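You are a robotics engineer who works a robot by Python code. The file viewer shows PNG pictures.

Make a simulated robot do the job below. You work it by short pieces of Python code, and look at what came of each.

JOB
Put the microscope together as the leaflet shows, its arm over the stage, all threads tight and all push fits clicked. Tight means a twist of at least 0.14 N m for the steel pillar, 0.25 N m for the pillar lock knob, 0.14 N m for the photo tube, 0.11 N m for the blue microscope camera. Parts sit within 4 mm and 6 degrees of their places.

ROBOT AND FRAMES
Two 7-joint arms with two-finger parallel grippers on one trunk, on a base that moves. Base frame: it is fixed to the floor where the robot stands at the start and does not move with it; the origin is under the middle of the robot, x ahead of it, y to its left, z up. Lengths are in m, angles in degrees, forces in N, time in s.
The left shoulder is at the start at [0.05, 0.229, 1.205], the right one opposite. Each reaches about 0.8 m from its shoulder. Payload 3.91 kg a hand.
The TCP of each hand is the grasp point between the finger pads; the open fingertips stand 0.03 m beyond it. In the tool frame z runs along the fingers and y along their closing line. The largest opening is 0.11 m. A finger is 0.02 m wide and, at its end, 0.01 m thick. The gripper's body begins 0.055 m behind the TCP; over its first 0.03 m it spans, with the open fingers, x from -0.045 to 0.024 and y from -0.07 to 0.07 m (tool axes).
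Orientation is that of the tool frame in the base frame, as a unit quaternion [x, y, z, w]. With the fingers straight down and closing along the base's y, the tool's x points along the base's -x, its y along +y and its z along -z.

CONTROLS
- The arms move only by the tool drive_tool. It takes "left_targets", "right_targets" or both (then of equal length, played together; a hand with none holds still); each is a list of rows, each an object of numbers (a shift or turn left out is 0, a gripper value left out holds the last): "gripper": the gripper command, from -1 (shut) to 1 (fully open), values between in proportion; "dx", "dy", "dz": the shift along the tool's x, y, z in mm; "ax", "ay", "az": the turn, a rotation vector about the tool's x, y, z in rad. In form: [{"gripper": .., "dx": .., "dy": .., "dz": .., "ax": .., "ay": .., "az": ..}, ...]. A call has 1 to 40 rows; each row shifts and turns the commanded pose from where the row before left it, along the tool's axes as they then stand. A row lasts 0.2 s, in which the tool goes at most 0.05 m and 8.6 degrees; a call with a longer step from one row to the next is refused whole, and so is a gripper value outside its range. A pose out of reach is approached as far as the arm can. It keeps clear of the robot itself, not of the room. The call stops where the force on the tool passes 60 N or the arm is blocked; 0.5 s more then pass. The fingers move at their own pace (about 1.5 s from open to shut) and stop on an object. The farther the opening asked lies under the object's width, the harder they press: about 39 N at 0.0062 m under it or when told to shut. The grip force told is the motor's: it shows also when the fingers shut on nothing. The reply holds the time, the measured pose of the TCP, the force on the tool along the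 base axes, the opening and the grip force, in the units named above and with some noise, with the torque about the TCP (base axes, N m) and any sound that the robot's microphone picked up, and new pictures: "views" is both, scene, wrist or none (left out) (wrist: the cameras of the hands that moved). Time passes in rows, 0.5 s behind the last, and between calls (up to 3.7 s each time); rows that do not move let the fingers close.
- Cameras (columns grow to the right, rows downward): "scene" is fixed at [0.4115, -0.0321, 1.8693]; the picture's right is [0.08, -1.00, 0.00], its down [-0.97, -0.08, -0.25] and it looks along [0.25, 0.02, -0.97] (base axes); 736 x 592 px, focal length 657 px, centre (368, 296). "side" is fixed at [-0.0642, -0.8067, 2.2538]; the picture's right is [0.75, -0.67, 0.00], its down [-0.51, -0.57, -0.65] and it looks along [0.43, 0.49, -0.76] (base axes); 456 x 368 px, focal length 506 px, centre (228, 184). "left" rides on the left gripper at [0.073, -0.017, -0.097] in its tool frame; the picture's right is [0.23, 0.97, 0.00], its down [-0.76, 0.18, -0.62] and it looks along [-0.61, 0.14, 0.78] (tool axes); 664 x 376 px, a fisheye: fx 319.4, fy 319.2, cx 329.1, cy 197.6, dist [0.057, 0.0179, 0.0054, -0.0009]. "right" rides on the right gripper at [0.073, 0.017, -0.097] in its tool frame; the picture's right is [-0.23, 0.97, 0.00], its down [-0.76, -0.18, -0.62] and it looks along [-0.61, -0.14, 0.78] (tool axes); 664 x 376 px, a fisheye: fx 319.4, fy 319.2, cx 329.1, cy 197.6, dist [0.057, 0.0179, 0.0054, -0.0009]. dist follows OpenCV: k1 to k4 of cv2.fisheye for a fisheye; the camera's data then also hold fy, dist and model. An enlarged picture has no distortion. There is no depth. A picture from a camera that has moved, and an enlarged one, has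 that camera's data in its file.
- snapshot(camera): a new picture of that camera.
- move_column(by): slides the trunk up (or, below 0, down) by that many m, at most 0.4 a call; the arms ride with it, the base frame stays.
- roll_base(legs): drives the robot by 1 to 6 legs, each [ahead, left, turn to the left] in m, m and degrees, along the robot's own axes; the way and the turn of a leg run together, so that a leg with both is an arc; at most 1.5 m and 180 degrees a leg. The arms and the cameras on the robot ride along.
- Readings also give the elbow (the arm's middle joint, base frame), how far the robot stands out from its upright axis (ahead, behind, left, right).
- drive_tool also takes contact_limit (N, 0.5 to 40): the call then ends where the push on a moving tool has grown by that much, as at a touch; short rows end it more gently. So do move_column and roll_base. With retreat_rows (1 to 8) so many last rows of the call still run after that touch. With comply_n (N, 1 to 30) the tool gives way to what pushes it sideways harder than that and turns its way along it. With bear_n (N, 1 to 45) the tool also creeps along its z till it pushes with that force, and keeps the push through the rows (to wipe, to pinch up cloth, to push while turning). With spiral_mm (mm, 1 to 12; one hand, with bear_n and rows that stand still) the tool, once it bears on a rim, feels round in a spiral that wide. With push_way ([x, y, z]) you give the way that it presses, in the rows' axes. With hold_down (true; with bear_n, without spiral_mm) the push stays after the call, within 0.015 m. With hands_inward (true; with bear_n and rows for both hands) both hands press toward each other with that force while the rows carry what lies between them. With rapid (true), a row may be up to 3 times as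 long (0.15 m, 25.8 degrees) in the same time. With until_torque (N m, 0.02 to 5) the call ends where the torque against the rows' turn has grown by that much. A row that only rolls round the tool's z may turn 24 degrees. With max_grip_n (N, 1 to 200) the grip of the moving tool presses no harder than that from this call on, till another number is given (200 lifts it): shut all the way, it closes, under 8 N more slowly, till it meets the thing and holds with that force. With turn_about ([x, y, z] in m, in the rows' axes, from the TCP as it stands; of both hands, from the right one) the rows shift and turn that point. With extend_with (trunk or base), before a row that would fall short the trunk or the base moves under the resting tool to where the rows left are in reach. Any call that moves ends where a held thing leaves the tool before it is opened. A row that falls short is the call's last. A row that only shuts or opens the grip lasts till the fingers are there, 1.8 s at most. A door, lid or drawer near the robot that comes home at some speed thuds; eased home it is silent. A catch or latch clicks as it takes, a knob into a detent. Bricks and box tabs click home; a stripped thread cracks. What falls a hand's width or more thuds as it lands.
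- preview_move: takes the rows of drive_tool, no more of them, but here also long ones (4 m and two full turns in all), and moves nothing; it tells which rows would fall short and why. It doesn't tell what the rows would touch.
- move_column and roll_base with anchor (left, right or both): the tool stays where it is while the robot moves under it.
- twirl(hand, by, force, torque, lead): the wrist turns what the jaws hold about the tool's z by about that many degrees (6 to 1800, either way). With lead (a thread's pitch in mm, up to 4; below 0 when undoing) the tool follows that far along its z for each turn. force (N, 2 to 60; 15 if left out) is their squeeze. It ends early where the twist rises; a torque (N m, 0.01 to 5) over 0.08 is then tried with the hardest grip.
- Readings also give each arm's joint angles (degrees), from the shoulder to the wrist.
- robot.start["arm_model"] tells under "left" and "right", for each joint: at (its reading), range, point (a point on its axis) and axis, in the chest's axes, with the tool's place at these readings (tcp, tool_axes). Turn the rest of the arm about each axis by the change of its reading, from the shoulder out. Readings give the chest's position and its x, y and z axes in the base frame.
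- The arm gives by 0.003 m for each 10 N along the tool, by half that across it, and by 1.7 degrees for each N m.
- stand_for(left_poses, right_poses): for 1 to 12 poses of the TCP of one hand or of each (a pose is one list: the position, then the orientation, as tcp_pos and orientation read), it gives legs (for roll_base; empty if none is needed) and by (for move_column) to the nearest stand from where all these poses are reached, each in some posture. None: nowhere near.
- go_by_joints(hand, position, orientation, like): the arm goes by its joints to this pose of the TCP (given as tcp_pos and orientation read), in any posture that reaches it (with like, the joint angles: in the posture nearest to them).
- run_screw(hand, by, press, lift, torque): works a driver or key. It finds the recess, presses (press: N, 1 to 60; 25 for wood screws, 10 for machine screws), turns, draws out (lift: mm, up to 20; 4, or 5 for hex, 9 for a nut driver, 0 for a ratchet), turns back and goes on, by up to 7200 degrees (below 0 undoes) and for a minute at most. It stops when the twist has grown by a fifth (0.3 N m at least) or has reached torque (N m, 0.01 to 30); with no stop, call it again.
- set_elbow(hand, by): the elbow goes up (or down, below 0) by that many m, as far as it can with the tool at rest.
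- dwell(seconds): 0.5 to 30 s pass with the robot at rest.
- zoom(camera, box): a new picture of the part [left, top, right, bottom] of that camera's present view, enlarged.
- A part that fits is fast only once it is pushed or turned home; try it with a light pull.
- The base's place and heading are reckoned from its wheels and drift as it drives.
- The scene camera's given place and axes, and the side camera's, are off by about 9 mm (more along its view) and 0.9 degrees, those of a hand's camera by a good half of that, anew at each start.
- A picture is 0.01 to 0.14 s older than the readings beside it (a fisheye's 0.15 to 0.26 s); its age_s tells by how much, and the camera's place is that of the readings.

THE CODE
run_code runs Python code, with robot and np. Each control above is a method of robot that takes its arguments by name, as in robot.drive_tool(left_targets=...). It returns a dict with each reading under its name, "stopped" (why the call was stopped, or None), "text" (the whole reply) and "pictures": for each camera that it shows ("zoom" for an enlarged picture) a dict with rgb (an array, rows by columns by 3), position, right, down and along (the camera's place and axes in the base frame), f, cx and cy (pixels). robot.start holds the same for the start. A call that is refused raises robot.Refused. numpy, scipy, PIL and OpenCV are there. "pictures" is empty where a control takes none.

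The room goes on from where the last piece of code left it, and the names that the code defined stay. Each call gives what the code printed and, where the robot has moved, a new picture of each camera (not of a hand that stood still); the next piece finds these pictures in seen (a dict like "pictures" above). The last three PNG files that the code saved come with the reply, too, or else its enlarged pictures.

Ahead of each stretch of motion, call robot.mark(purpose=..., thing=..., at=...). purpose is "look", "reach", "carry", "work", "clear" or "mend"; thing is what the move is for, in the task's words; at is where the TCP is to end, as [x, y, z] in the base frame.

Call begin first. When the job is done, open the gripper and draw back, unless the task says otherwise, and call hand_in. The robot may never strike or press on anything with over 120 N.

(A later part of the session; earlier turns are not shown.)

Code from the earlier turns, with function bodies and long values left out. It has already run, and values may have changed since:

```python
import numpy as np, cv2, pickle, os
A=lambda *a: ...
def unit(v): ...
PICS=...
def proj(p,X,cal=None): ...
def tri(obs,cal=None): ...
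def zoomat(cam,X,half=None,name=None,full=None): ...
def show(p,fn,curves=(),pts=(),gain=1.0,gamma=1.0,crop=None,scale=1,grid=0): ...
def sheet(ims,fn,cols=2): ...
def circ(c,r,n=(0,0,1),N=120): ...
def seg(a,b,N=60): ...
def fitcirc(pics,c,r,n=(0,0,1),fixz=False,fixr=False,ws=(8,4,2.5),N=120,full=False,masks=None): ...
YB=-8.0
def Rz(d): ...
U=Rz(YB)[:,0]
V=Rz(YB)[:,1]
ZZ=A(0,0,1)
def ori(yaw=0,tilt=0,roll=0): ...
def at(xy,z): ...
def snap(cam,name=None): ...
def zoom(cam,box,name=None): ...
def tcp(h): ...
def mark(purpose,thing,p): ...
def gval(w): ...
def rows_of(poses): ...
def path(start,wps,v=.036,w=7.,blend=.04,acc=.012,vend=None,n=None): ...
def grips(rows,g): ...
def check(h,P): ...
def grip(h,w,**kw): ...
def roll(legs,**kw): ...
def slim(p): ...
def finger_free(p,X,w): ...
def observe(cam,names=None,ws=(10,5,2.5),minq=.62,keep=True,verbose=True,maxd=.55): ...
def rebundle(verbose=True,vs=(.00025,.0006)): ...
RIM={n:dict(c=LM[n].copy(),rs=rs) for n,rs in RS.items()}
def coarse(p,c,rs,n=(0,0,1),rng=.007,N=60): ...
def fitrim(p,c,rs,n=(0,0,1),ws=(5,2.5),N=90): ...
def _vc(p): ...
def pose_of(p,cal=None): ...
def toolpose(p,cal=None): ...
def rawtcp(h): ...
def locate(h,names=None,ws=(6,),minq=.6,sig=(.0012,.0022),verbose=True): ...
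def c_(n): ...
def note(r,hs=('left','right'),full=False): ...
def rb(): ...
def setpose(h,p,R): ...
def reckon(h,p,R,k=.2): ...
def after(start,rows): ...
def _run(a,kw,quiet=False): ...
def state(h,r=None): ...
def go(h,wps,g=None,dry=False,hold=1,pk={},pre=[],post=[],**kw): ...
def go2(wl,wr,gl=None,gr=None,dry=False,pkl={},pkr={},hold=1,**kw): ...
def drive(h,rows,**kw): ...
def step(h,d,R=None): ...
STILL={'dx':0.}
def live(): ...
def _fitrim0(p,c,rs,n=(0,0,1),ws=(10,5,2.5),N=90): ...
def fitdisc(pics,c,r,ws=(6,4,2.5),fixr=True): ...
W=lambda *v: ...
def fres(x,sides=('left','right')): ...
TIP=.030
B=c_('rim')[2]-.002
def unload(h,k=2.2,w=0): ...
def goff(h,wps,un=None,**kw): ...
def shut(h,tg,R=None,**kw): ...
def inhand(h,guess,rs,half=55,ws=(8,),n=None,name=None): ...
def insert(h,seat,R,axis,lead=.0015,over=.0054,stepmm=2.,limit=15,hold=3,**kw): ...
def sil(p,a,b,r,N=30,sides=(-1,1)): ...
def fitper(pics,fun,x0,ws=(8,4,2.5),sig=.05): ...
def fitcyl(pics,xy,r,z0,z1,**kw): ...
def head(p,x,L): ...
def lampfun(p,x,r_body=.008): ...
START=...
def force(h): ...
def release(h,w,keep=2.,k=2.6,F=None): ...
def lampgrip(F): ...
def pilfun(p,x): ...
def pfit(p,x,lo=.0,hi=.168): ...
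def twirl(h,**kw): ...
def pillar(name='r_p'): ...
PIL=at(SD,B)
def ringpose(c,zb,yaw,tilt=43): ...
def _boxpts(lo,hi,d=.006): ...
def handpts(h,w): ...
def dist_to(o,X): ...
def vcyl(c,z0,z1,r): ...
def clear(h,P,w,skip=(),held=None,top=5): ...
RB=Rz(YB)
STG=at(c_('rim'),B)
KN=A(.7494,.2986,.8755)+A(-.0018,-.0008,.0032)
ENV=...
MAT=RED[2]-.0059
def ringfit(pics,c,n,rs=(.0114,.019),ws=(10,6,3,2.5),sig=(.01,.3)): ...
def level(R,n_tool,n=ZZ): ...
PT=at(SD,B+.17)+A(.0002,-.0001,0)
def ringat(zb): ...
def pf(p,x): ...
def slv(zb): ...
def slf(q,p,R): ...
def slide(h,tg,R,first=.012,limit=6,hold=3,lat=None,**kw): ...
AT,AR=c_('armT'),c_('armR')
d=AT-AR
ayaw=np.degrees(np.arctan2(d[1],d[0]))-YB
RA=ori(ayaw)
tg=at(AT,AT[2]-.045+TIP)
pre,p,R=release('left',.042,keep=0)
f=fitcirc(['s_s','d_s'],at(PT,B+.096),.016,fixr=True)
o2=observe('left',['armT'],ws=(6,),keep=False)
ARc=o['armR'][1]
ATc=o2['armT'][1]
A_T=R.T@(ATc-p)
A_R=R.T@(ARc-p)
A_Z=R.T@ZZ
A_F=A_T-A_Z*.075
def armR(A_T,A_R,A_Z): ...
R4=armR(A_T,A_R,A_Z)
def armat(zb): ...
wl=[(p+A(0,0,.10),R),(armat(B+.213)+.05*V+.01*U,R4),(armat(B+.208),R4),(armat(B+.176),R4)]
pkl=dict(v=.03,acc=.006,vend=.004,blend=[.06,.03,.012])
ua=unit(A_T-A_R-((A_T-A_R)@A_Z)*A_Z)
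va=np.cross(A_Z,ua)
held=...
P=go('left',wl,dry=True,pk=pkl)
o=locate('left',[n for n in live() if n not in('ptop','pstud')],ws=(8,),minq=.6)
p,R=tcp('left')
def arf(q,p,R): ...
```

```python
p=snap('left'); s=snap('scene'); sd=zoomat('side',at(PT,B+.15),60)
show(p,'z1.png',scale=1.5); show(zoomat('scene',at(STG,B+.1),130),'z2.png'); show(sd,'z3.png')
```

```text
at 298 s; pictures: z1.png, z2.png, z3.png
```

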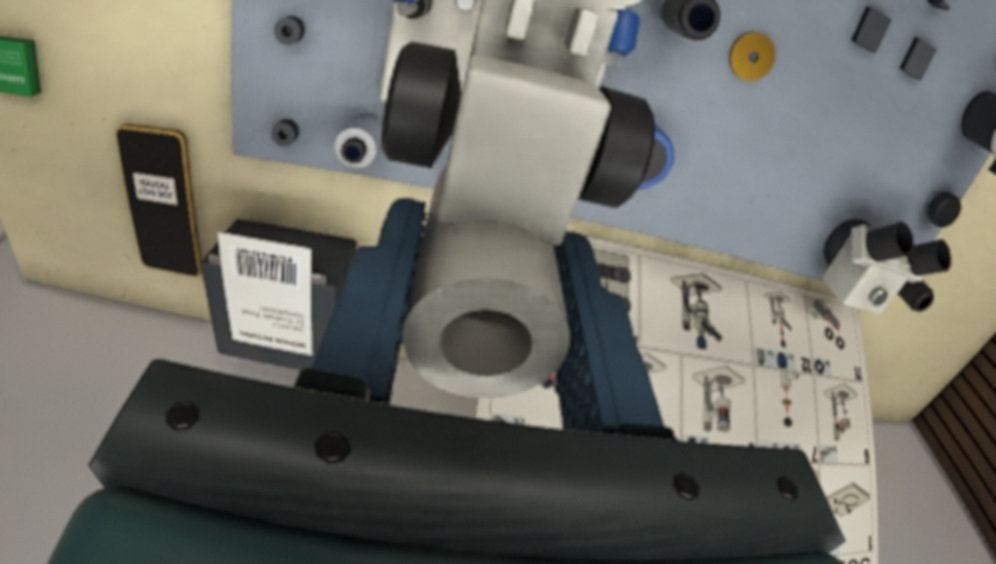

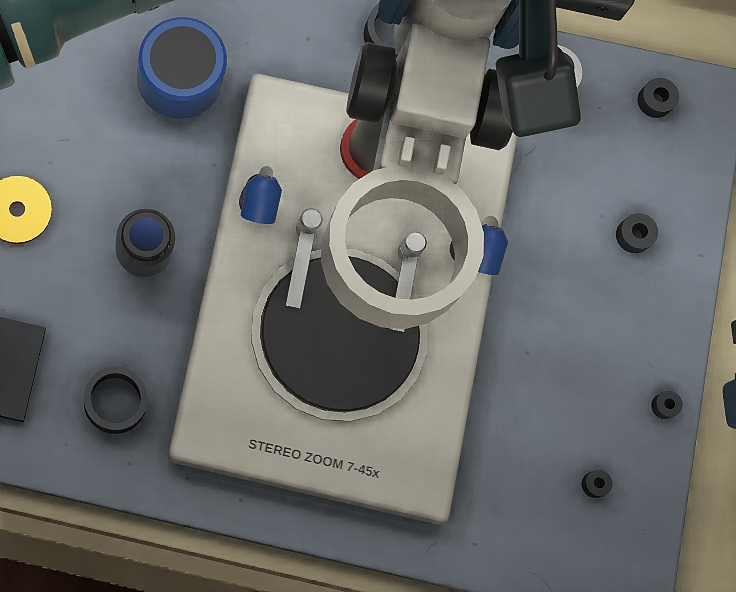

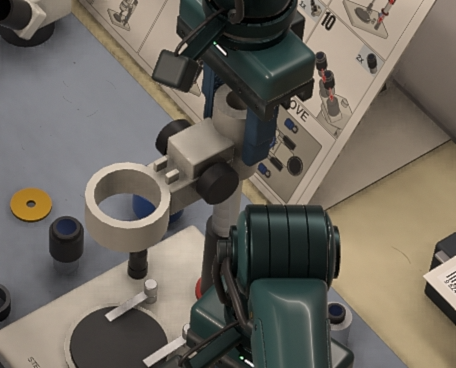

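```python
tg=armat(B+.096)-A(0,0,.0022)
mark('carry','focus arm',armat(B+.096))
r=slide('left',tg,R4,first=.016,limit=7)
print(r['stopped'], 'foot', tcp('left')[0]+tcp('left')[1]@A_F-at(PT,B))
show(snap('left'),'z1.png',scale=1.5); show(zoomat('scene',at(STG,B+.1),130),'z2.png'); show(zoomat('side',at(PT,B+.1),60),'z3.png')
```

```text
t=303.4 left p=[ 0.7059 -0.1652  1.0346] raw-p=[-1.4 -0.4  0.9] rd-p=[-0.1  1.1 -0.3] z=[ 0.003 -0.001 -1.   ] F=[-1.3, 0.2, -2.2] T=[-0.02, -0.12, 0.03] open=0.0398 grip=38.4 q=[96, -5, -96, 58, -81, 88, -118] {'mean force': [-1.25, -1.32, -1.97]}
None foot [-0.0004 -0.0001  0.094 ]
at 303 s; pictures: scene, left, side, z1.png, z2.png, z3.png
```

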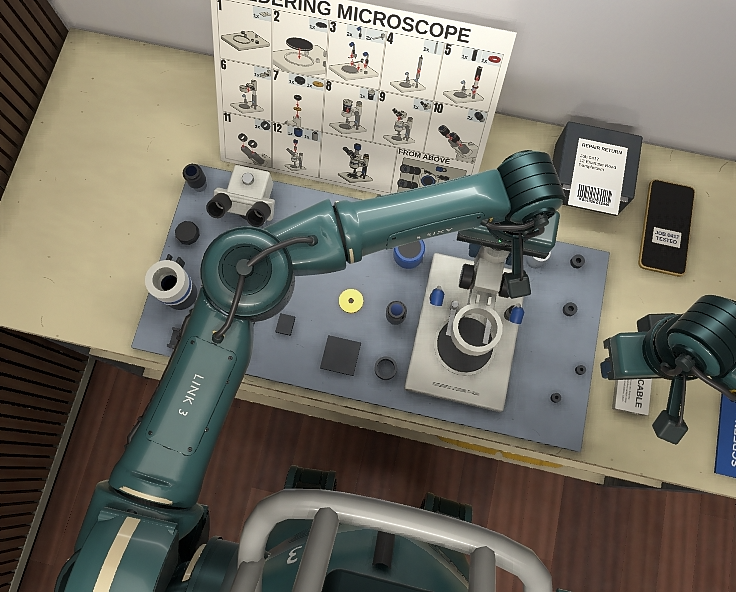

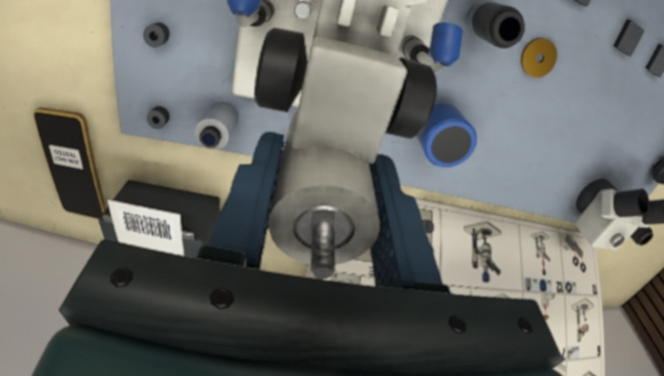

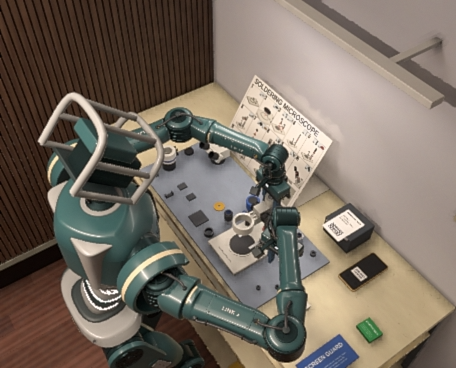

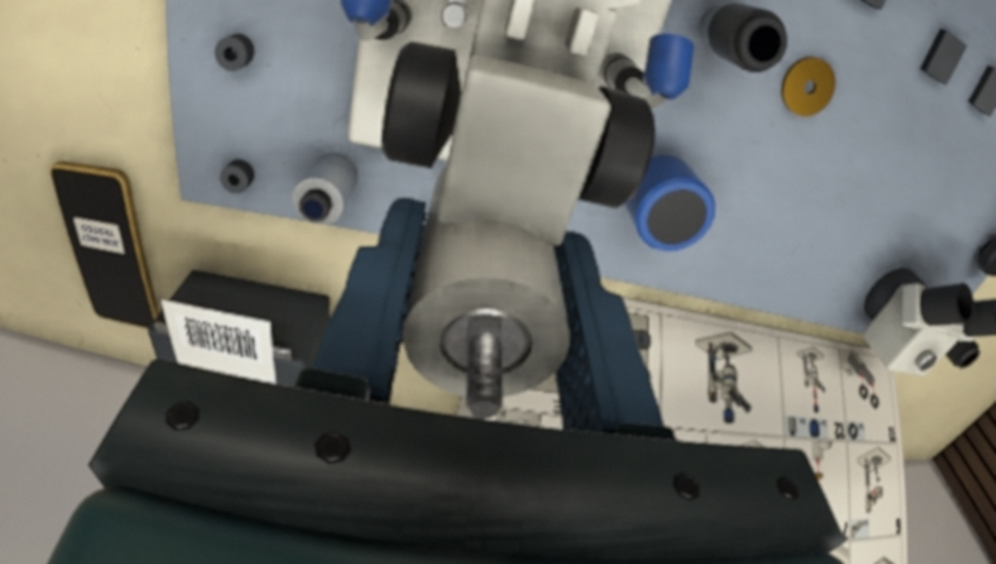

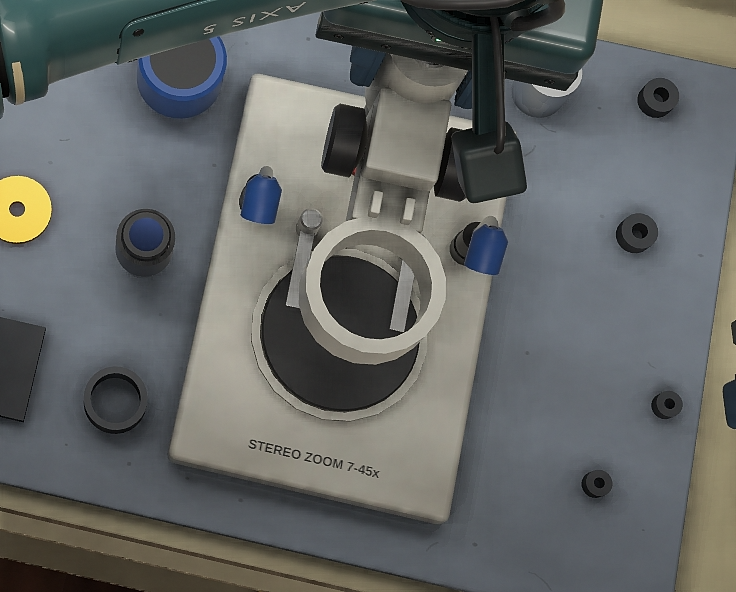

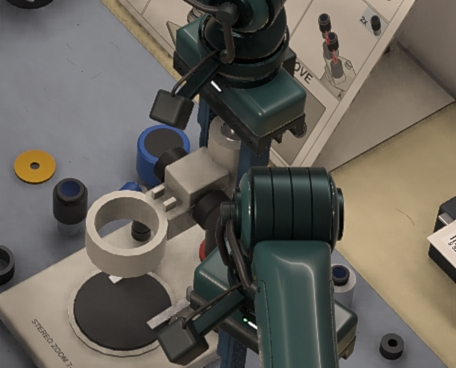

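```python
o=locate('left',[n for n in live() if n not in('clip1h','clip2h','ptop','pstud')],ws=(8,))
p,R=tcp('left'); T_=p+R@A_T; R_=p+R@A_R
print('tube top',T_-at(PT,B),'ring',R_-STG)
ps=zoomat('scene',R_,62); pd=zoomat('side',R_,38); pl=zoomat('left',T_,65)
c,q,m=fitrim(ps,at(STG,B+.1255),[.02605,.0328],ws=(8,)); print('scene ring',c-STG,q,m)
c2,q,m=fitrim(pd,at(STG,B+.1255),[.02605,.0328],ws=(8,)); print('side ring',c2-STG,q,m)
X,e=tri([(ps,proj(ps,c)),(pd,proj(pd,c2))]); print('tri',X-STG,e)
print('pstud',fitrim(pl,c_('pstud'),[.003],ws=(8,))[0]-c_('pstud'))
show(pl,'z1.png',[circ(T_,.01105),circ(T_,.02),circ(c_('ptop'),.0095),circ(c_('pstud'),.003)],gamma=.8)
show(ps,'z2.png',[circ(at(STG,B+.1255),.02605),circ(at(STG,B+.1255),.0328)])
show(pd,'z3.png',[circ(at(STG,B+.1255),.02605),circ(at(STG,B+.1255),.0328)],scale=1.5)
```

```text
located left by ['washer', 'epA', 'ptube', 'cam', 'ptubeS', 'tubeR', 'knobCR'] res mm [0.07 0.25 0.07 0.1  0.02 0.03 0.15] tcp [ 0.7062 -0.1649  1.0356] shift [1.7 0.6 0.1] rot [ 0.06 -0.05 -0.1 ]
tube top [-0.      0.0002  0.17  ] ring [-0.0001 -0.0002  0.1252]
scene ring [ 0.0002 -0.0002  0.1255] 0.9611111111111111 0.36513849431714696
side ring [ 0.0001 -0.0003  0.1255] 0.9833333333333333 0.17738222081659005
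tri [ 0.0002 -0.0002  0.1253] [np.float64(0.03), np.float64(0.03)]
pstud [-0.0004 -0.0002  0.    ]
at 303 s; pictures: z1.png, z2.png, z3.png
```

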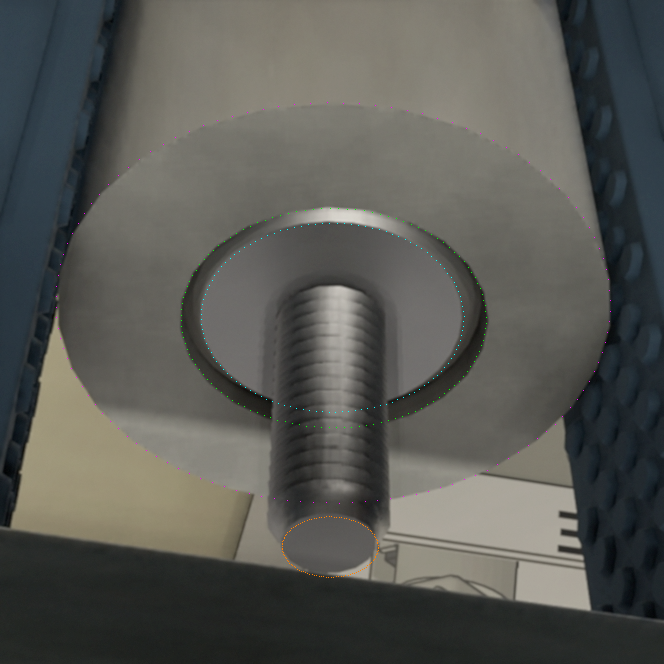

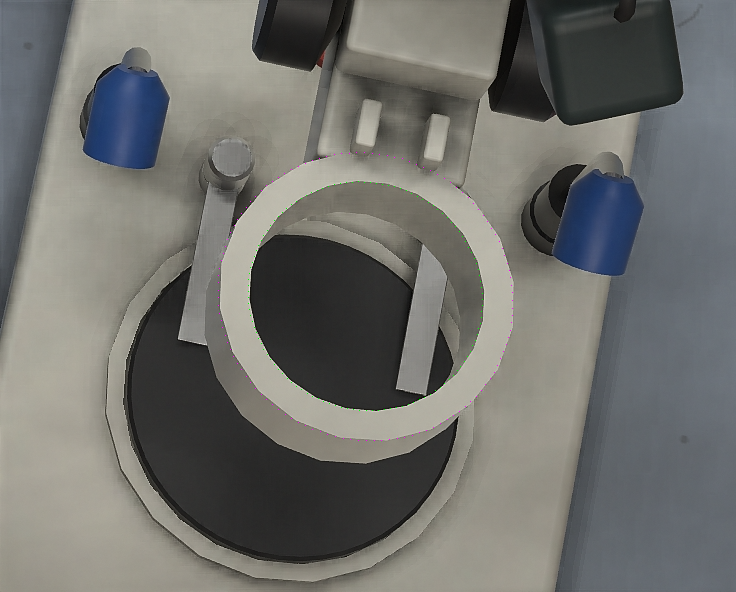

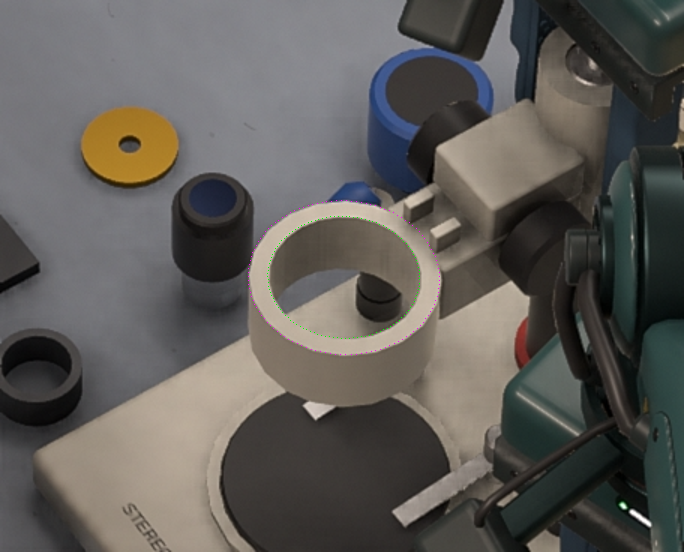

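```python
mark('work','focus arm',tcp('left')[0]-A(0,0,.001))
r=drive('left',[step('left',A(0.0002,0,-.0015)),step('left',A(0,0,-.0012))]+[STILL]*3,contact_limit=10)
print(r['stopped'],{k:v for k,v in r.items() if 'sound' in k or 'heard' in k})
o=locate('left',[n for n in live() if n not in('clip1h','clip2h','ptop','pstud')],ws=(8,))
p,R=tcp('left'); print('tube top',p+R@A_T-at(PT,B),'ring',p+R@A_R-STG)
RB=Rz(YB)
ENV.pop('sleeve',None)
ENV['sleeve']=vcyl(PT,B,B+.095,.019)
ENV['armT']=vcyl(PT,B+.095,B+.170,.02)
ENV['armB']=('box',at(PT,B+.1275)-U*.040,RB,(.024,.02,.033))
ENV['armK']=('cyl',at(PT,B+.135)-U*.038-V*.042,at(PT,B+.135)-U*.038+V*.042,.02)
ENV['armR']=vcyl(STG,B+.095,B+.1255,.033)
show(zoomat('scene',at(PT,B+.13)-U*.04,80),'z1.png',[circ(at(PT,B+.135)-U*.038+V*s*.042,.02,V) for s in(-1,1)]+[seg(at(PT,B+.1605)-U*.064-V*.02,at(PT,B+.1605)-U*.064+V*.02)])
```

```text
t=304.6 left p=[ 0.7046 -0.1654  1.0352] raw-p=[-0.2 -0.1  0.3] rd-p=[ 1.1  1.4 -0.9] z=[ 0.004 -0.002 -1.   ] F=[-0.2, -1.3, 3.1] T=[0.04, -0.08, 0.02] open=0.0398 grip=38.7 q=[96, -5, -96, 58, -81, 87, -118] {'mean force': [-0.22, -1.62, 3.48]}
None {}
located left by ['washer', 'epA', 'ptube', 'cam', 'ptubeS', 'tubeR', 'knobCR'] res mm [0.08 0.25 0.07 0.1  0.02 0.03 0.15] tcp [ 0.7061 -0.1648  1.0355] shift [1.7 0.6 0. ] rot [ 0.06 -0.05 -0.1 ]
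tube top [-0.0001  0.0003  0.17  ] ring [-0.0001 -0.0001  0.125 ]
at 305 s; pictures: scene, side, z1.png
```

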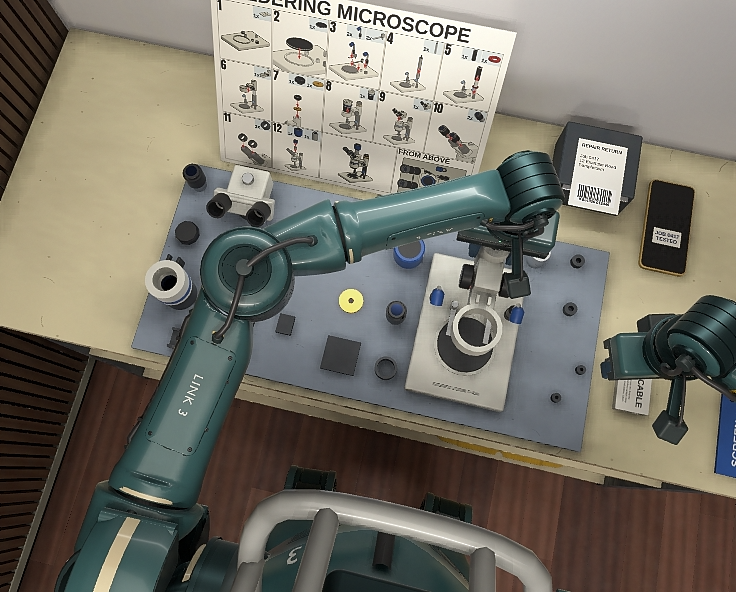

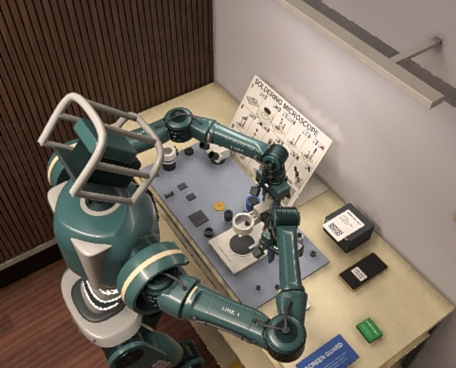

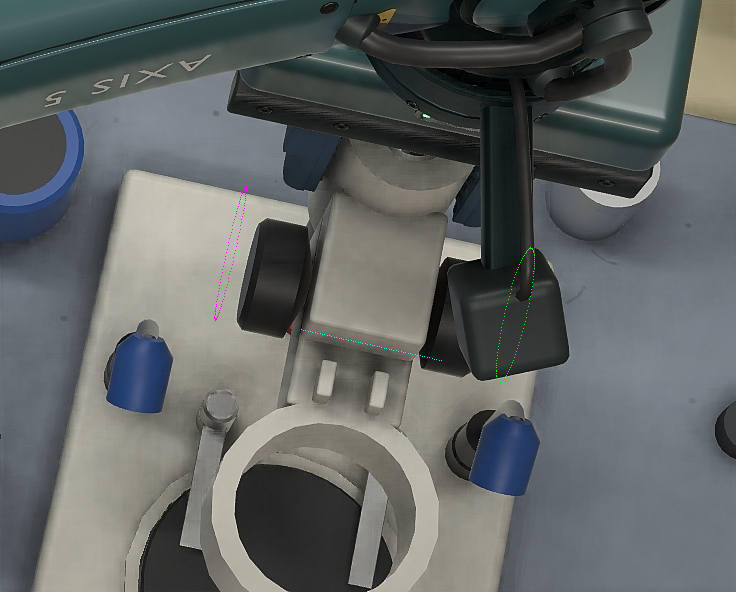

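```python
W=c_('washer'); R0=ori(0,0)
pre,p,R=release('left',.054)
tgt=at(W,MAT+TIP+.016)
wps=[(at(p,1.118),R0),(at(p+V*.09-U*.03,1.118),R0),(at(W,1.0),R0),(tgt,R0)]
P=path(START['left'],wps,blend=[.012,.05,.05],vend=.008); print(len(P),clear('left',P,.054,top=7)); print(check('left',P))
```

```text
17 clear: armT 6 (finger@0), armK 7 (finger@0.5), armB 8 (finger@0), pillar 15 (finger@0), mat 15 (finger@16), epA 16 (finger@14.5), pstud 16 (finger@4.5)
model: margin 17 err 0.0 elbow z>=1.16 q=[  82.   32. -100.  100.  -99.   78. -112.]
at 305 s; pictures: none, as the robot has not moved
```

```python
mark('reach','brass washer',at(W,MAT+TIP+.0008))
r=go('left',wps,pre=pre,hold=4,pk=dict(blend=[.012,.05,.05],vend=.008))
RIM['armR']=dict(c=at(STG,B+.1253),rs=[.02605,.0328]); 
o=locate('left',ws=(8,))
ps=zoomat('scene',c_('armR'),62); c,q,m=fitrim(ps,c_('armR'),[.02605,.0328],ws=(8,)); print('scene ring',c-STG,q,m)
show(snap('left'),'z1.png',[circ(W,.019),circ(W,.00433)],scale=1.5); show(zoomat('side',at(PT,B+.12)-U*.04,50),'z2.png',scale=1.5)
```

```text
t=309.3 left p=[0.66   0.0275 0.9028] raw-p=[-0.1 -0.  -0.4] rd-p=[ 0.5 -0.2  1. ] z=[ 0.005 -0.002 -1.   ] F=[-0.5, 0.1, -0.1] T=[0.01, -0.04, 0.01] open=0.0537 grip=0.1 q=[87, 31, -106, 100, -96, 73, -111] {'mean force': [-0.08, 0.3, 0.0]}
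located left by ['washer', 'epA', 'tubeL', 'knobCL'] res mm [0.02 0.38 0.01 0.28] tcp [0.6611 0.027  0.9028] shift [ 1.2 -0.5  0.3] rot [0.14 0.01 0.03]
scene ring [0.0001 0.0001 0.1253] 0.9444444444444444 0.3352464326702038
at 309 s; pictures: scene, left, side, z1.png, z2.png
```

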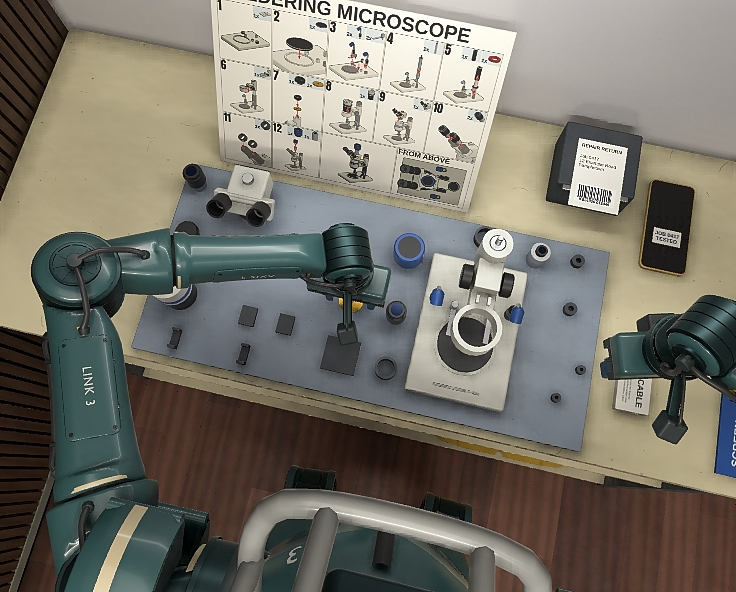

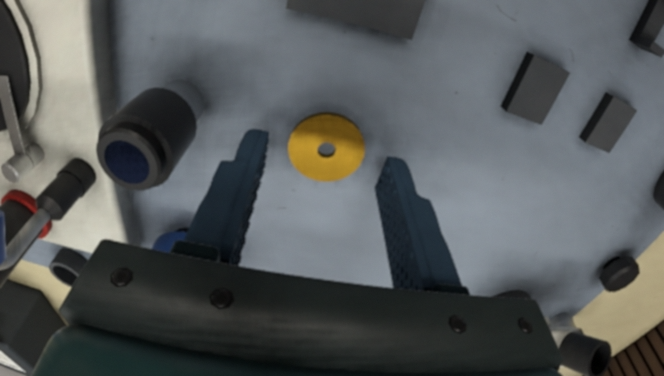

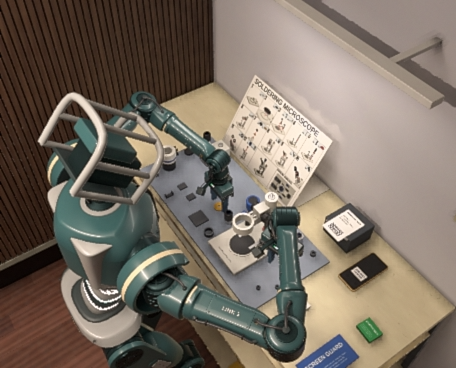

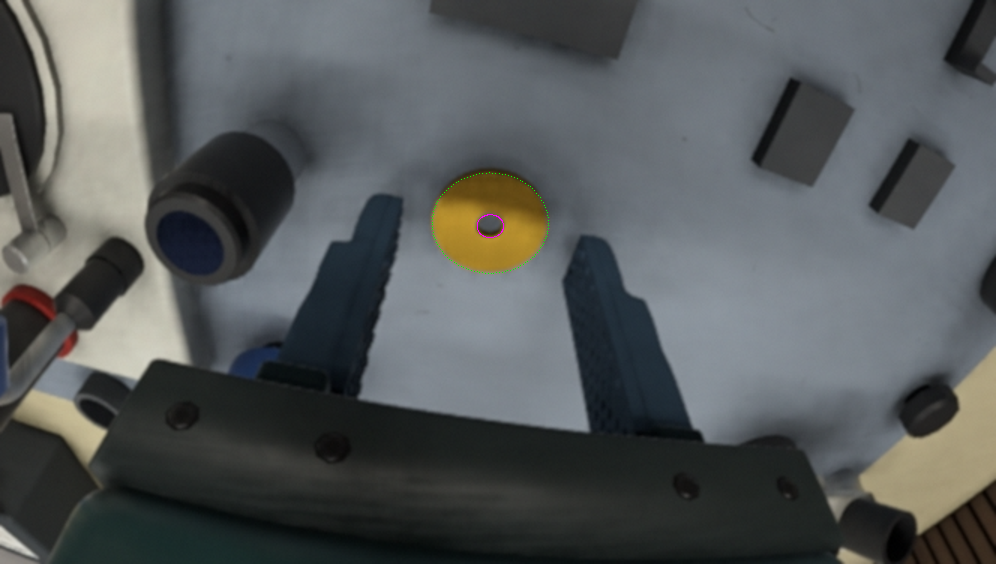

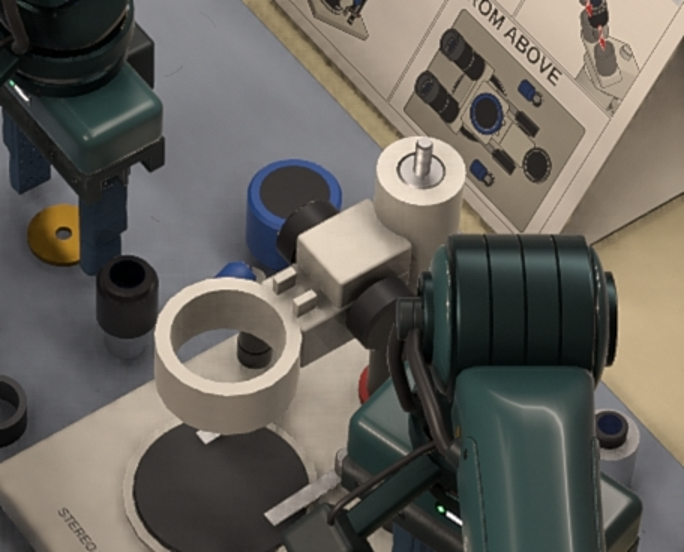

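```python
pl=zoomat('left',W,56)
print(fitcirc([pl],at(W,MAT),.019,fixr=True,ws=(3,2.5)))
show(pl,'z1.png',[circ(W,.019),circ(W,.00433),circ(at(W,MAT),.019)[::2],circ(at(W,MAT),.00433)[::3]],gamma=.7,scale=1.4)
```

```text
(array([0.6606, 0.0276, 0.8605]), np.float64(0.019), 0.36, 63)
at 309 s; pictures: z1.png
```

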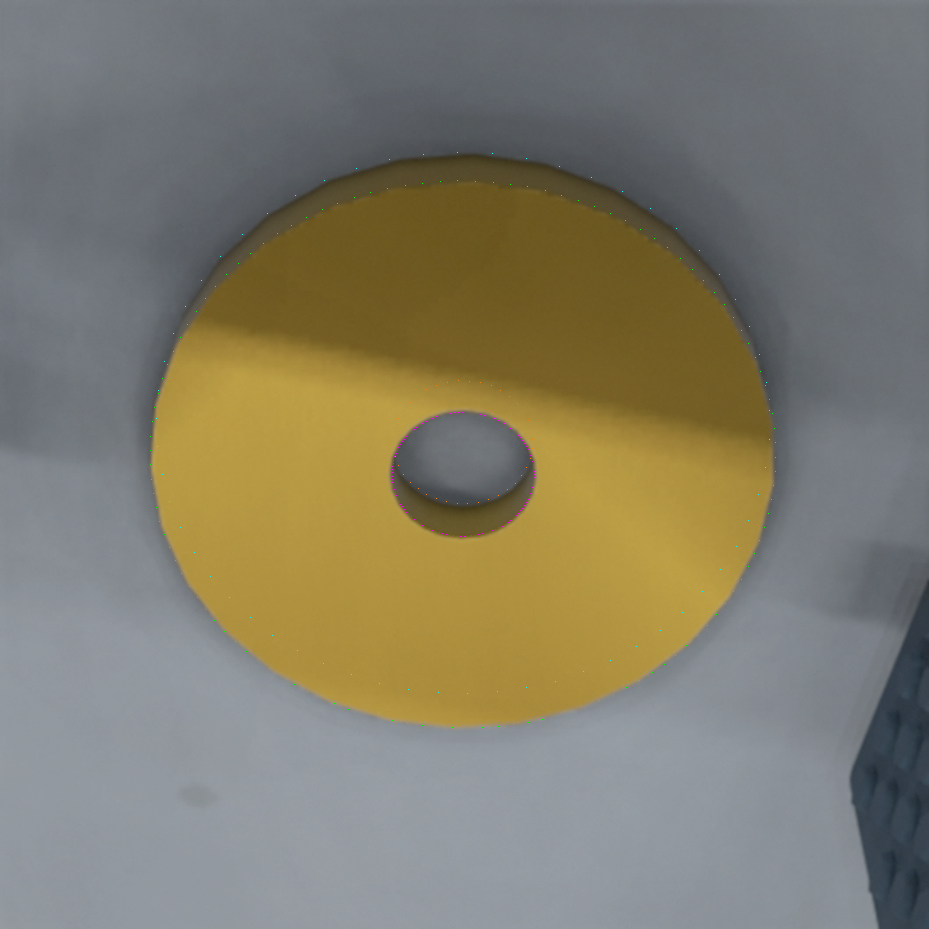

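```python
tg=at(W,MAT+TIP+.0007)
r=go('left',[(tg,R0)],g=.045,hold=1,pk=dict(v=.008,acc=.004),post=[dict(gripper=gval(.032)),STILL,STILL,STILL])
o=locate('left',[n for n in live() if n!='washer'],ws=(8,))
p,R=tcp('left'); pl=zoomat('left',W,70)
c,n,m,k=ringfit([pl],W,ZZ,rs=(.00433,.0189),sig=(.002,.05)); print('washer',c-W,n,m,k,'tool',R.T@(c-p))
show(pl,'z1.png',[circ(c,.0189,n),circ(c,.00433,n)],gamma=.7,scale=1.2)
```

```text
t=311.4 left p=[0.6602 0.0276 0.8913] raw-p=[-1.4  0.   1.8] rd-p=[-1.3 -0.5  1. ] z=[-0.003 -0.003 -1.   ] F=[-0.7, -0.4, 0.0] T=[0.01, 0.0, 0.04] open=0.0344 grip=15.2 q=[85, 31, -106, 99, -97, 72, -111] {'mean force': [-0.08, -0.06, 0.07]}
located left by ['epA'] res mm [0.03] tcp [0.6598 0.0283 0.8932] shift [1.  0.6 0.2] rot [ 0.01 -0.01  0.02]
washer [-0.0018  0.0006  0.0013] [0.0086 0.0016 1.    ] 0.68 237 tool [ 0.001  -0.0001  0.0278]
at 311 s; pictures: scene, left, side, z1.png
```

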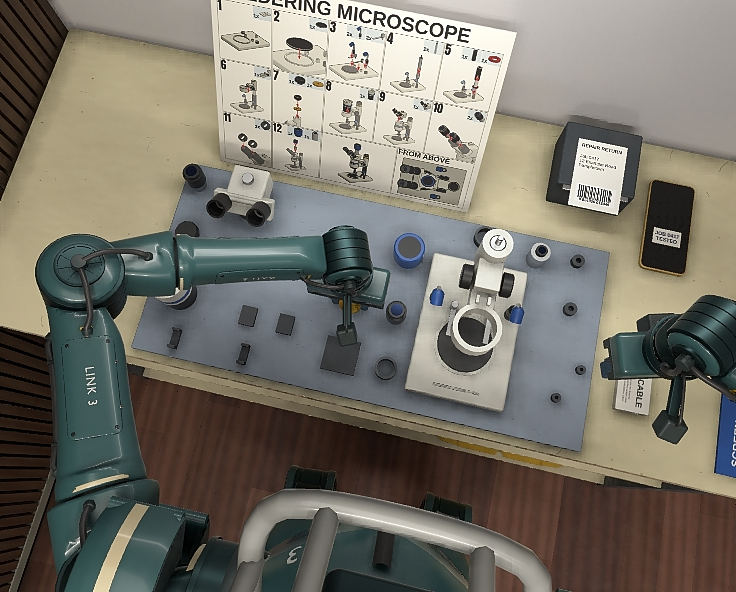

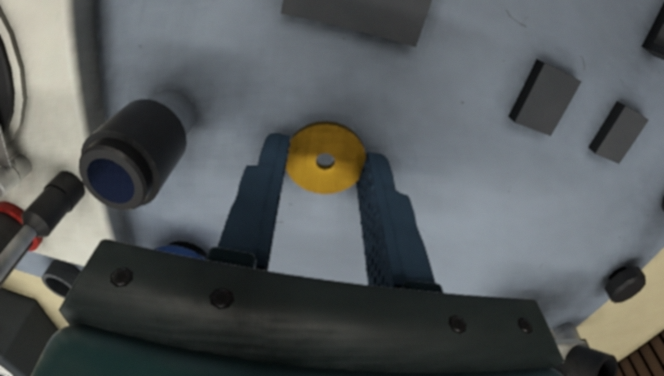

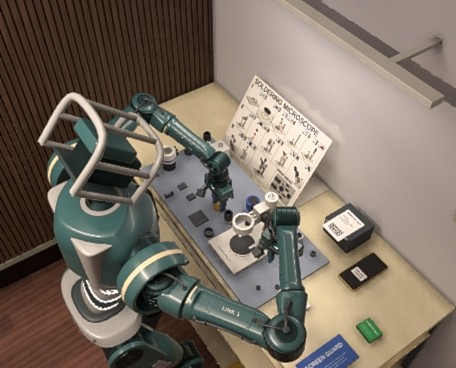

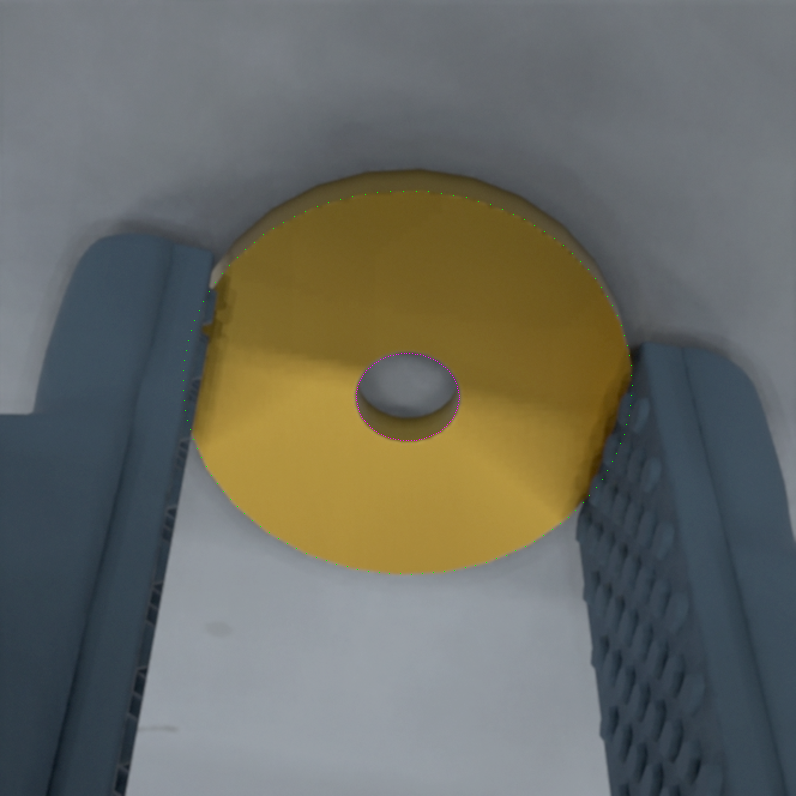

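```python
W_T=R.T@(c-p); W_N=R.T@n
setpose('left',A(.6611,.0276,.8918),R)
RIM['washer']['gone']=True
Rw=level(R0,W_N*0.5+A(0,0,-.5))
def wat(ztop): return at(PT,ztop)-Rw@W_T
hv=wat(B+.190+.0036+.007)
p,R=tcp('left')
wps=[(at(p,1.0),R0),(at(hv+V*.09,hv[2]+.02),Rw),(hv+A(0,0,.012),Rw),(hv,Rw)]
pk=dict(blend=[.05,.05,.012],vend=.006)
P=path(tcp('left'),wps,**pk); print(len(P),clear('left',P,.035,held=circ(W_T+A(0,0,.0036),.019),top=7))
mark('carry','brass washer',wat(B+.1736))
r=go('left',wps,hold=4,pk=pk)
o=locate('left',ws=(8,))
p,R=tcp('left'); pl=zoomat('left',p+R@W_T,70)
c,n,m,k=ringfit([pl],p+R@W_T,R@W_N,rs=(.00433,.0189),sig=(.002,.05)); print('washer',c-at(PT,B+.19),n,m,k,'tool',R.T@(c-p))
show(pl,'z1.png',[circ(c,.0189,n),circ(c,.00433,n),circ(at(PT,B+.17),.02),circ(at(PT,B+.19),.003),circ(at(PT,B+.17),.004)],gamma=.7,scale=1.2)
```

```text
17 clear: mat -1 (held@0), pstud 16 (finger@16), epA 25 (finger@0), armT 27 (held@16), pillar 28 (held@16), armB 36 (held@16), armK 45 (held@16)
t=315.5 left p=[ 0.7074 -0.1654  1.1093] raw-p=[-1.2 -0.8 -0.6] rd-p=[-1.7 -0.3 -0.1] z=[-0.001  0.004 -1.   ] F=[0.4, 0.4, -0.6] T=[-0.01, 0.01, -0.02] open=0.0344 grip=14.9 q=[103, -7, -92, 54, -78, 95, -120] {'mean force': [-0.21, -0.19, -0.36]}
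located left by ['epA', 'ptube', 'cam', 'ptubeS'] res mm [0.07 0.01 0.09 0.  ] tcp [ 0.7067 -0.1654  1.1084] shift [ 0.5  0.9 -0.3] rot [ 0.02 -0.02  0.02]
washer [-0.0007  0.      0.009 ] [ 0.0002 -0.0083  1.    ] 0.63 237 tool [ 0.0006 -0.      0.0284]
at 316 s; pictures: scene, left, side, z1.png
```

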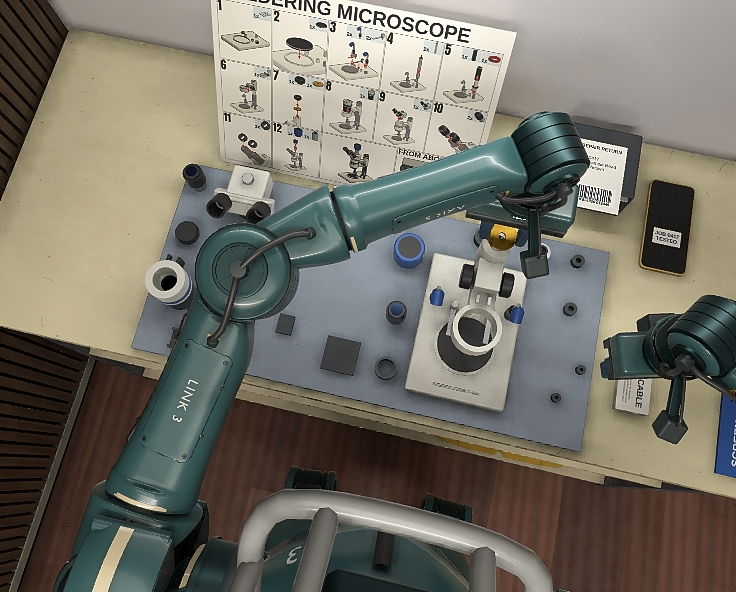

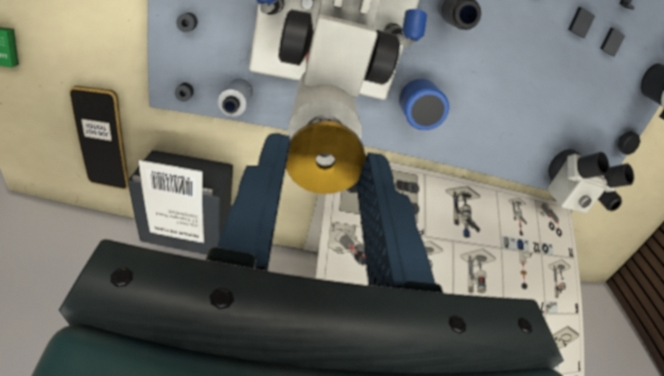

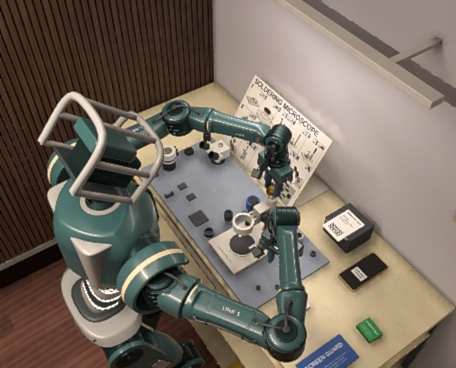

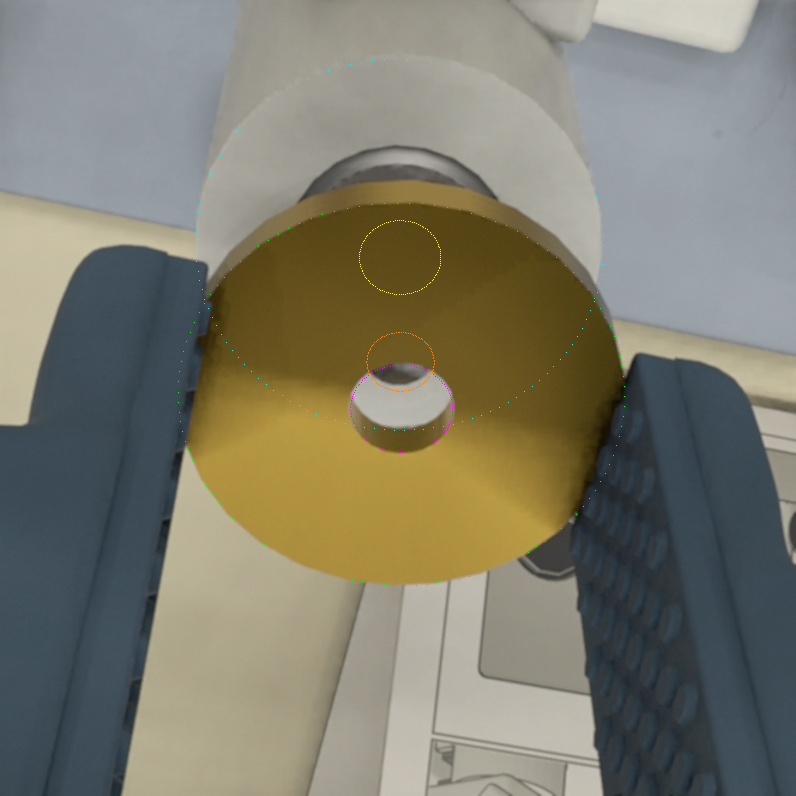

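```python
W_T=A(.0008,-.00005,.0281)
tg=wat(B+.1736-.0012)+A(-.0003,0,0)
r=slide('left',tg,Rw,first=.012,limit=3.5)
print(r['stopped'])
o=locate('left',ws=(8,))
p,R=tcp('left'); pl=zoomat('left',p+R@W_T,70)
c,n,m,k=ringfit([pl],p+R@W_T,R@W_N,rs=(.00433,.0189),sig=(.002,.05)); print('washer',c-at(PT,B+.17),n,m,k,'tool',R.T@(c-p))
show(pl,'z1.png',[circ(c,.0189,n),circ(c,.00433,n),circ(at(PT,B+.17),.02),circ(at(PT,B+.19),.003),circ(at(PT,B+.17),.004)],gamma=.7,scale=1.2)
```

```text
t=318.3 left p=[ 0.7068 -0.1651  1.0814] raw-p=[-1.4  0.5 -0.5] rd-p=[1.  0.6 2. ] z=[ 0.007 -0.005 -1.   ] F=[0.4, 0.5, 3.3] T=[0.0, 0.01, -0.03] open=0.0344 grip=15.3 q=[100, -6, -94, 56, -79, 92, -119] {'mean force': [0.37, 0.28, 2.48]}
None
located left by ['epA', 'ptube', 'cam', 'ptubeS', 'tubeR', 'pstud'] res mm [0.23 0.04 0.02 0.13 0.09 0.11] tcp [ 0.7075 -0.1646  1.0831] shift [2.1 0.1 2.3] rot [ 0.07  0.02 -0.06]
washer [0.0006 0.0005 0.0036] [-0.0093  0.0011  1.    ] 0.58 227 tool [ 0.0004 -0.      0.0285]
at 318 s; pictures: scene, left, side, z1.png
```

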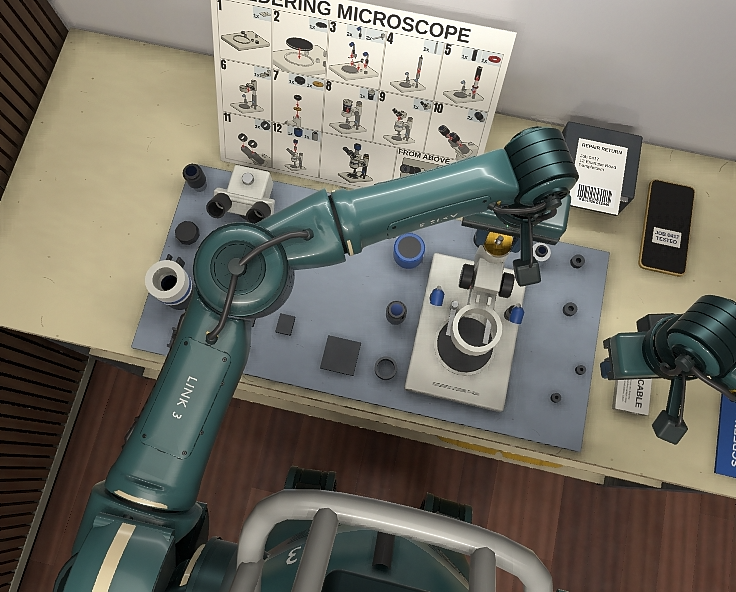

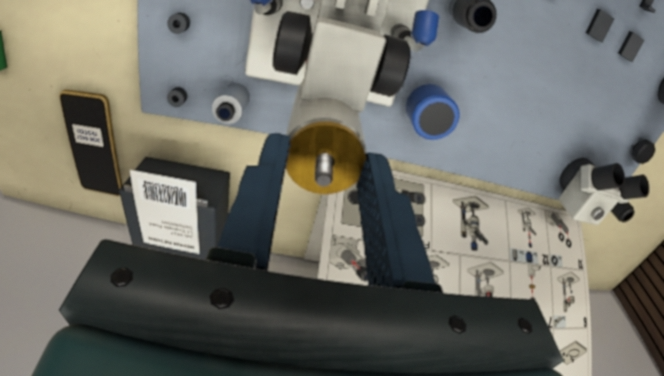

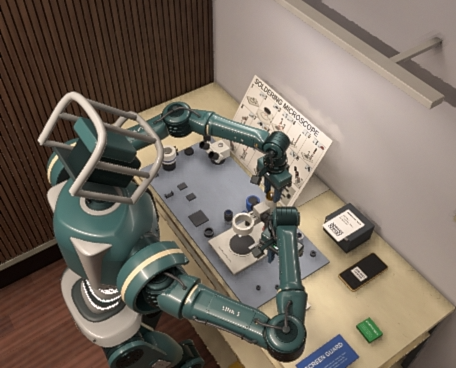

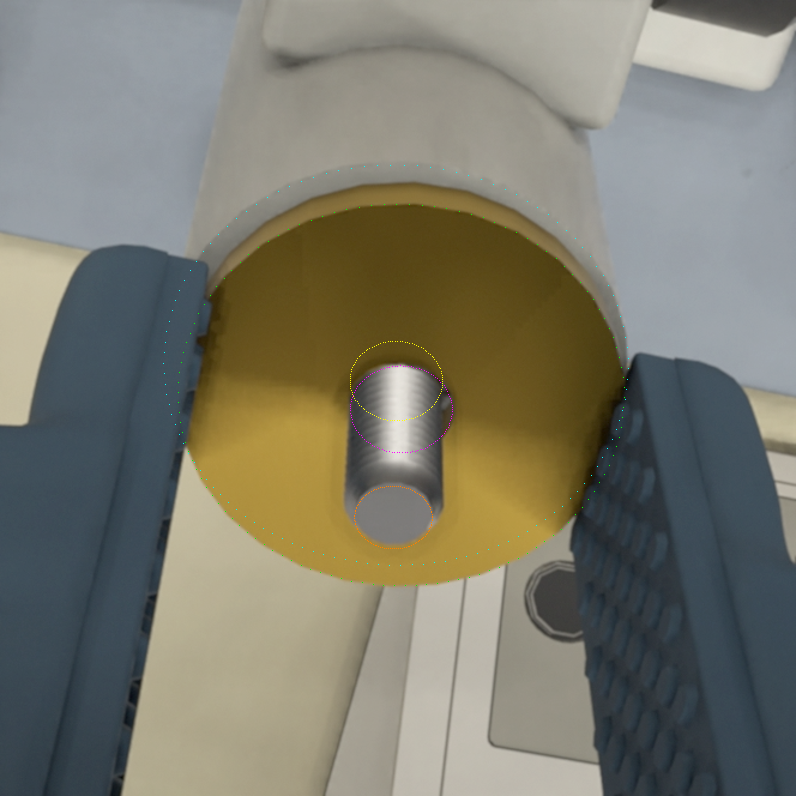

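```python
print(KN, {k:ENV[k] for k in('knob','head','headT','body','bodykey')})
ps=zoomat('scene',at(KN,.875),62); pd=zoomat('side',at(KN,.875)-U*.03,38)
show(ps,'z1.png',[circ(at(KN,.8787),.02)],gamma=.6); show(pd,'z2.png',[circ(at(KN,.8787),.02)],gamma=.6,scale=1.7)
show(zoom('scene',[260,60,345,128]),'z3.png',gamma=.8)
for yaw in(0,20,30,45,60,75,90,110):
    for dz in(.002,.005):
        P=[(at(KN,MAT+TIP+dz+.05),ori(yaw)),(at(KN,MAT+TIP+dz),ori(yaw))]
        print(yaw,dz,clear('left',P,.054,skip=('knob','mat')))
```

```text
[0.7476 0.2978 0.8787] {'knob': ('cyl', array([0.7476, 0.2978, 0.8611]), array([0.7476, 0.2978, 0.8791]), 0.02), 'head': ('box', array([0.8221, 0.2001, 0.8981]), array([[ 0.9903,  0.1392,  0.    ],
       [-0.1392,  0.9903, -0.    ],
       [-0.    ,  0.    ,  1.    ]]), (0.03, 0.03, 0.037)), 'headT': ('box', array([0.7746, 0.2068, 0.9211]), array([[ 0.9903,  0.1392,  0.    ],
       [-0.1392,  0.9903, -0.    ],
       [-0.    ,  0.    ,  1.    ]]), (0.026, 0.05, 0.031)), 'body': ('cyl', array([0.6488, 0.2953, 0.8611]), array([0.6488, 0.2953, 0.9451]), 0.029), 'bodykey': ('cyl', array([0.6825, 0.2906, 0.9011]), array([0.6825, 0.2906, 0.9511]), 0.012)}
0 0.002 clear: headT -5 (body@1), head 27 (body@1), bodykey 28 (body@1), body 34 (camera@1), epB 40 (body@1)
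0 0.005 clear: headT -2 (body@1), bodykey 28 (body@1), head 28 (body@1), body 37 (camera@1), epB 42 (body@1)
20 0.002 clear: headT -5 (body@1), head 16 (body@1), bodykey 28 (camera@1), body 34 (camera@1), epB 38 (body@1)
20 0.005 clear: headT -2 (finger@0.5), head 19 (body@1), bodykey 29 (body@1), body 37 (camera@1), epB 41 (body@1)
30 0.002 clear: headT -5 (body@1), head 14 (body@1), bodykey 27 (body@1), body 35 (camera@1), epB 35 (body@1)
30 0.005 clear: headT -3 (finger@0), head 17 (body@1), bodykey 27 (body@1), body 38 (camera@1), epB 38 (body@1)
45 0.002 clear: headT -5 (body@1), head 16 (body@1), bodykey 20 (body@1), body 27 (body@1), epB 34 (body@1)
45 0.005 clear: headT -2 (body@1), head 18 (body@1), bodykey 20 (body@1), body 28 (body@1), epB 37 (body@1)
60 0.002 clear: headT -5 (body@1), bodykey 10 (body@1), body 10 (body@1), head 15 (body@1), epB 33 (body@1)
60 0.005 clear: headT -2 (body@1), bodykey 10 (body@1), body 11 (body@1), head 17 (body@1), epB 34 (finger@0.5)
75 0.002 clear: headT -4 (body@1), bodykey -4 (body@1), body 2 (body@1), head 19 (body@1), epB 29 (finger@0.5)
75 0.005 clear: headT -2 (body@1), bodykey -1 (body@1), body 5 (body@1), head 21 (body@1), epB 29 (finger@0.5)
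90 0.002 clear: bodykey -4 (body@1), body 2 (body@1), headT 12 (body@1), epB 29 (finger@0.5), head 35 (body@1)
90 0.005 clear: bodykey -1 (body@1), body 5 (body@1), headT 12 (body@1), epB 29 (finger@0.5), head 36 (body@1)
110 0.002 clear: bodykey -4 (body@1), body 2 (body@1), headT 15 (body@1), epB 28 (finger@0.5), head 44 (camera@1)
110 0.005 clear: bodykey -1 (body@1), body 5 (body@1), headT 15 (body@1), epB 28 (finger@0.5), head 47 (camera@1)
at 318 s; pictures: z1.png, z2.png, z3.png
```

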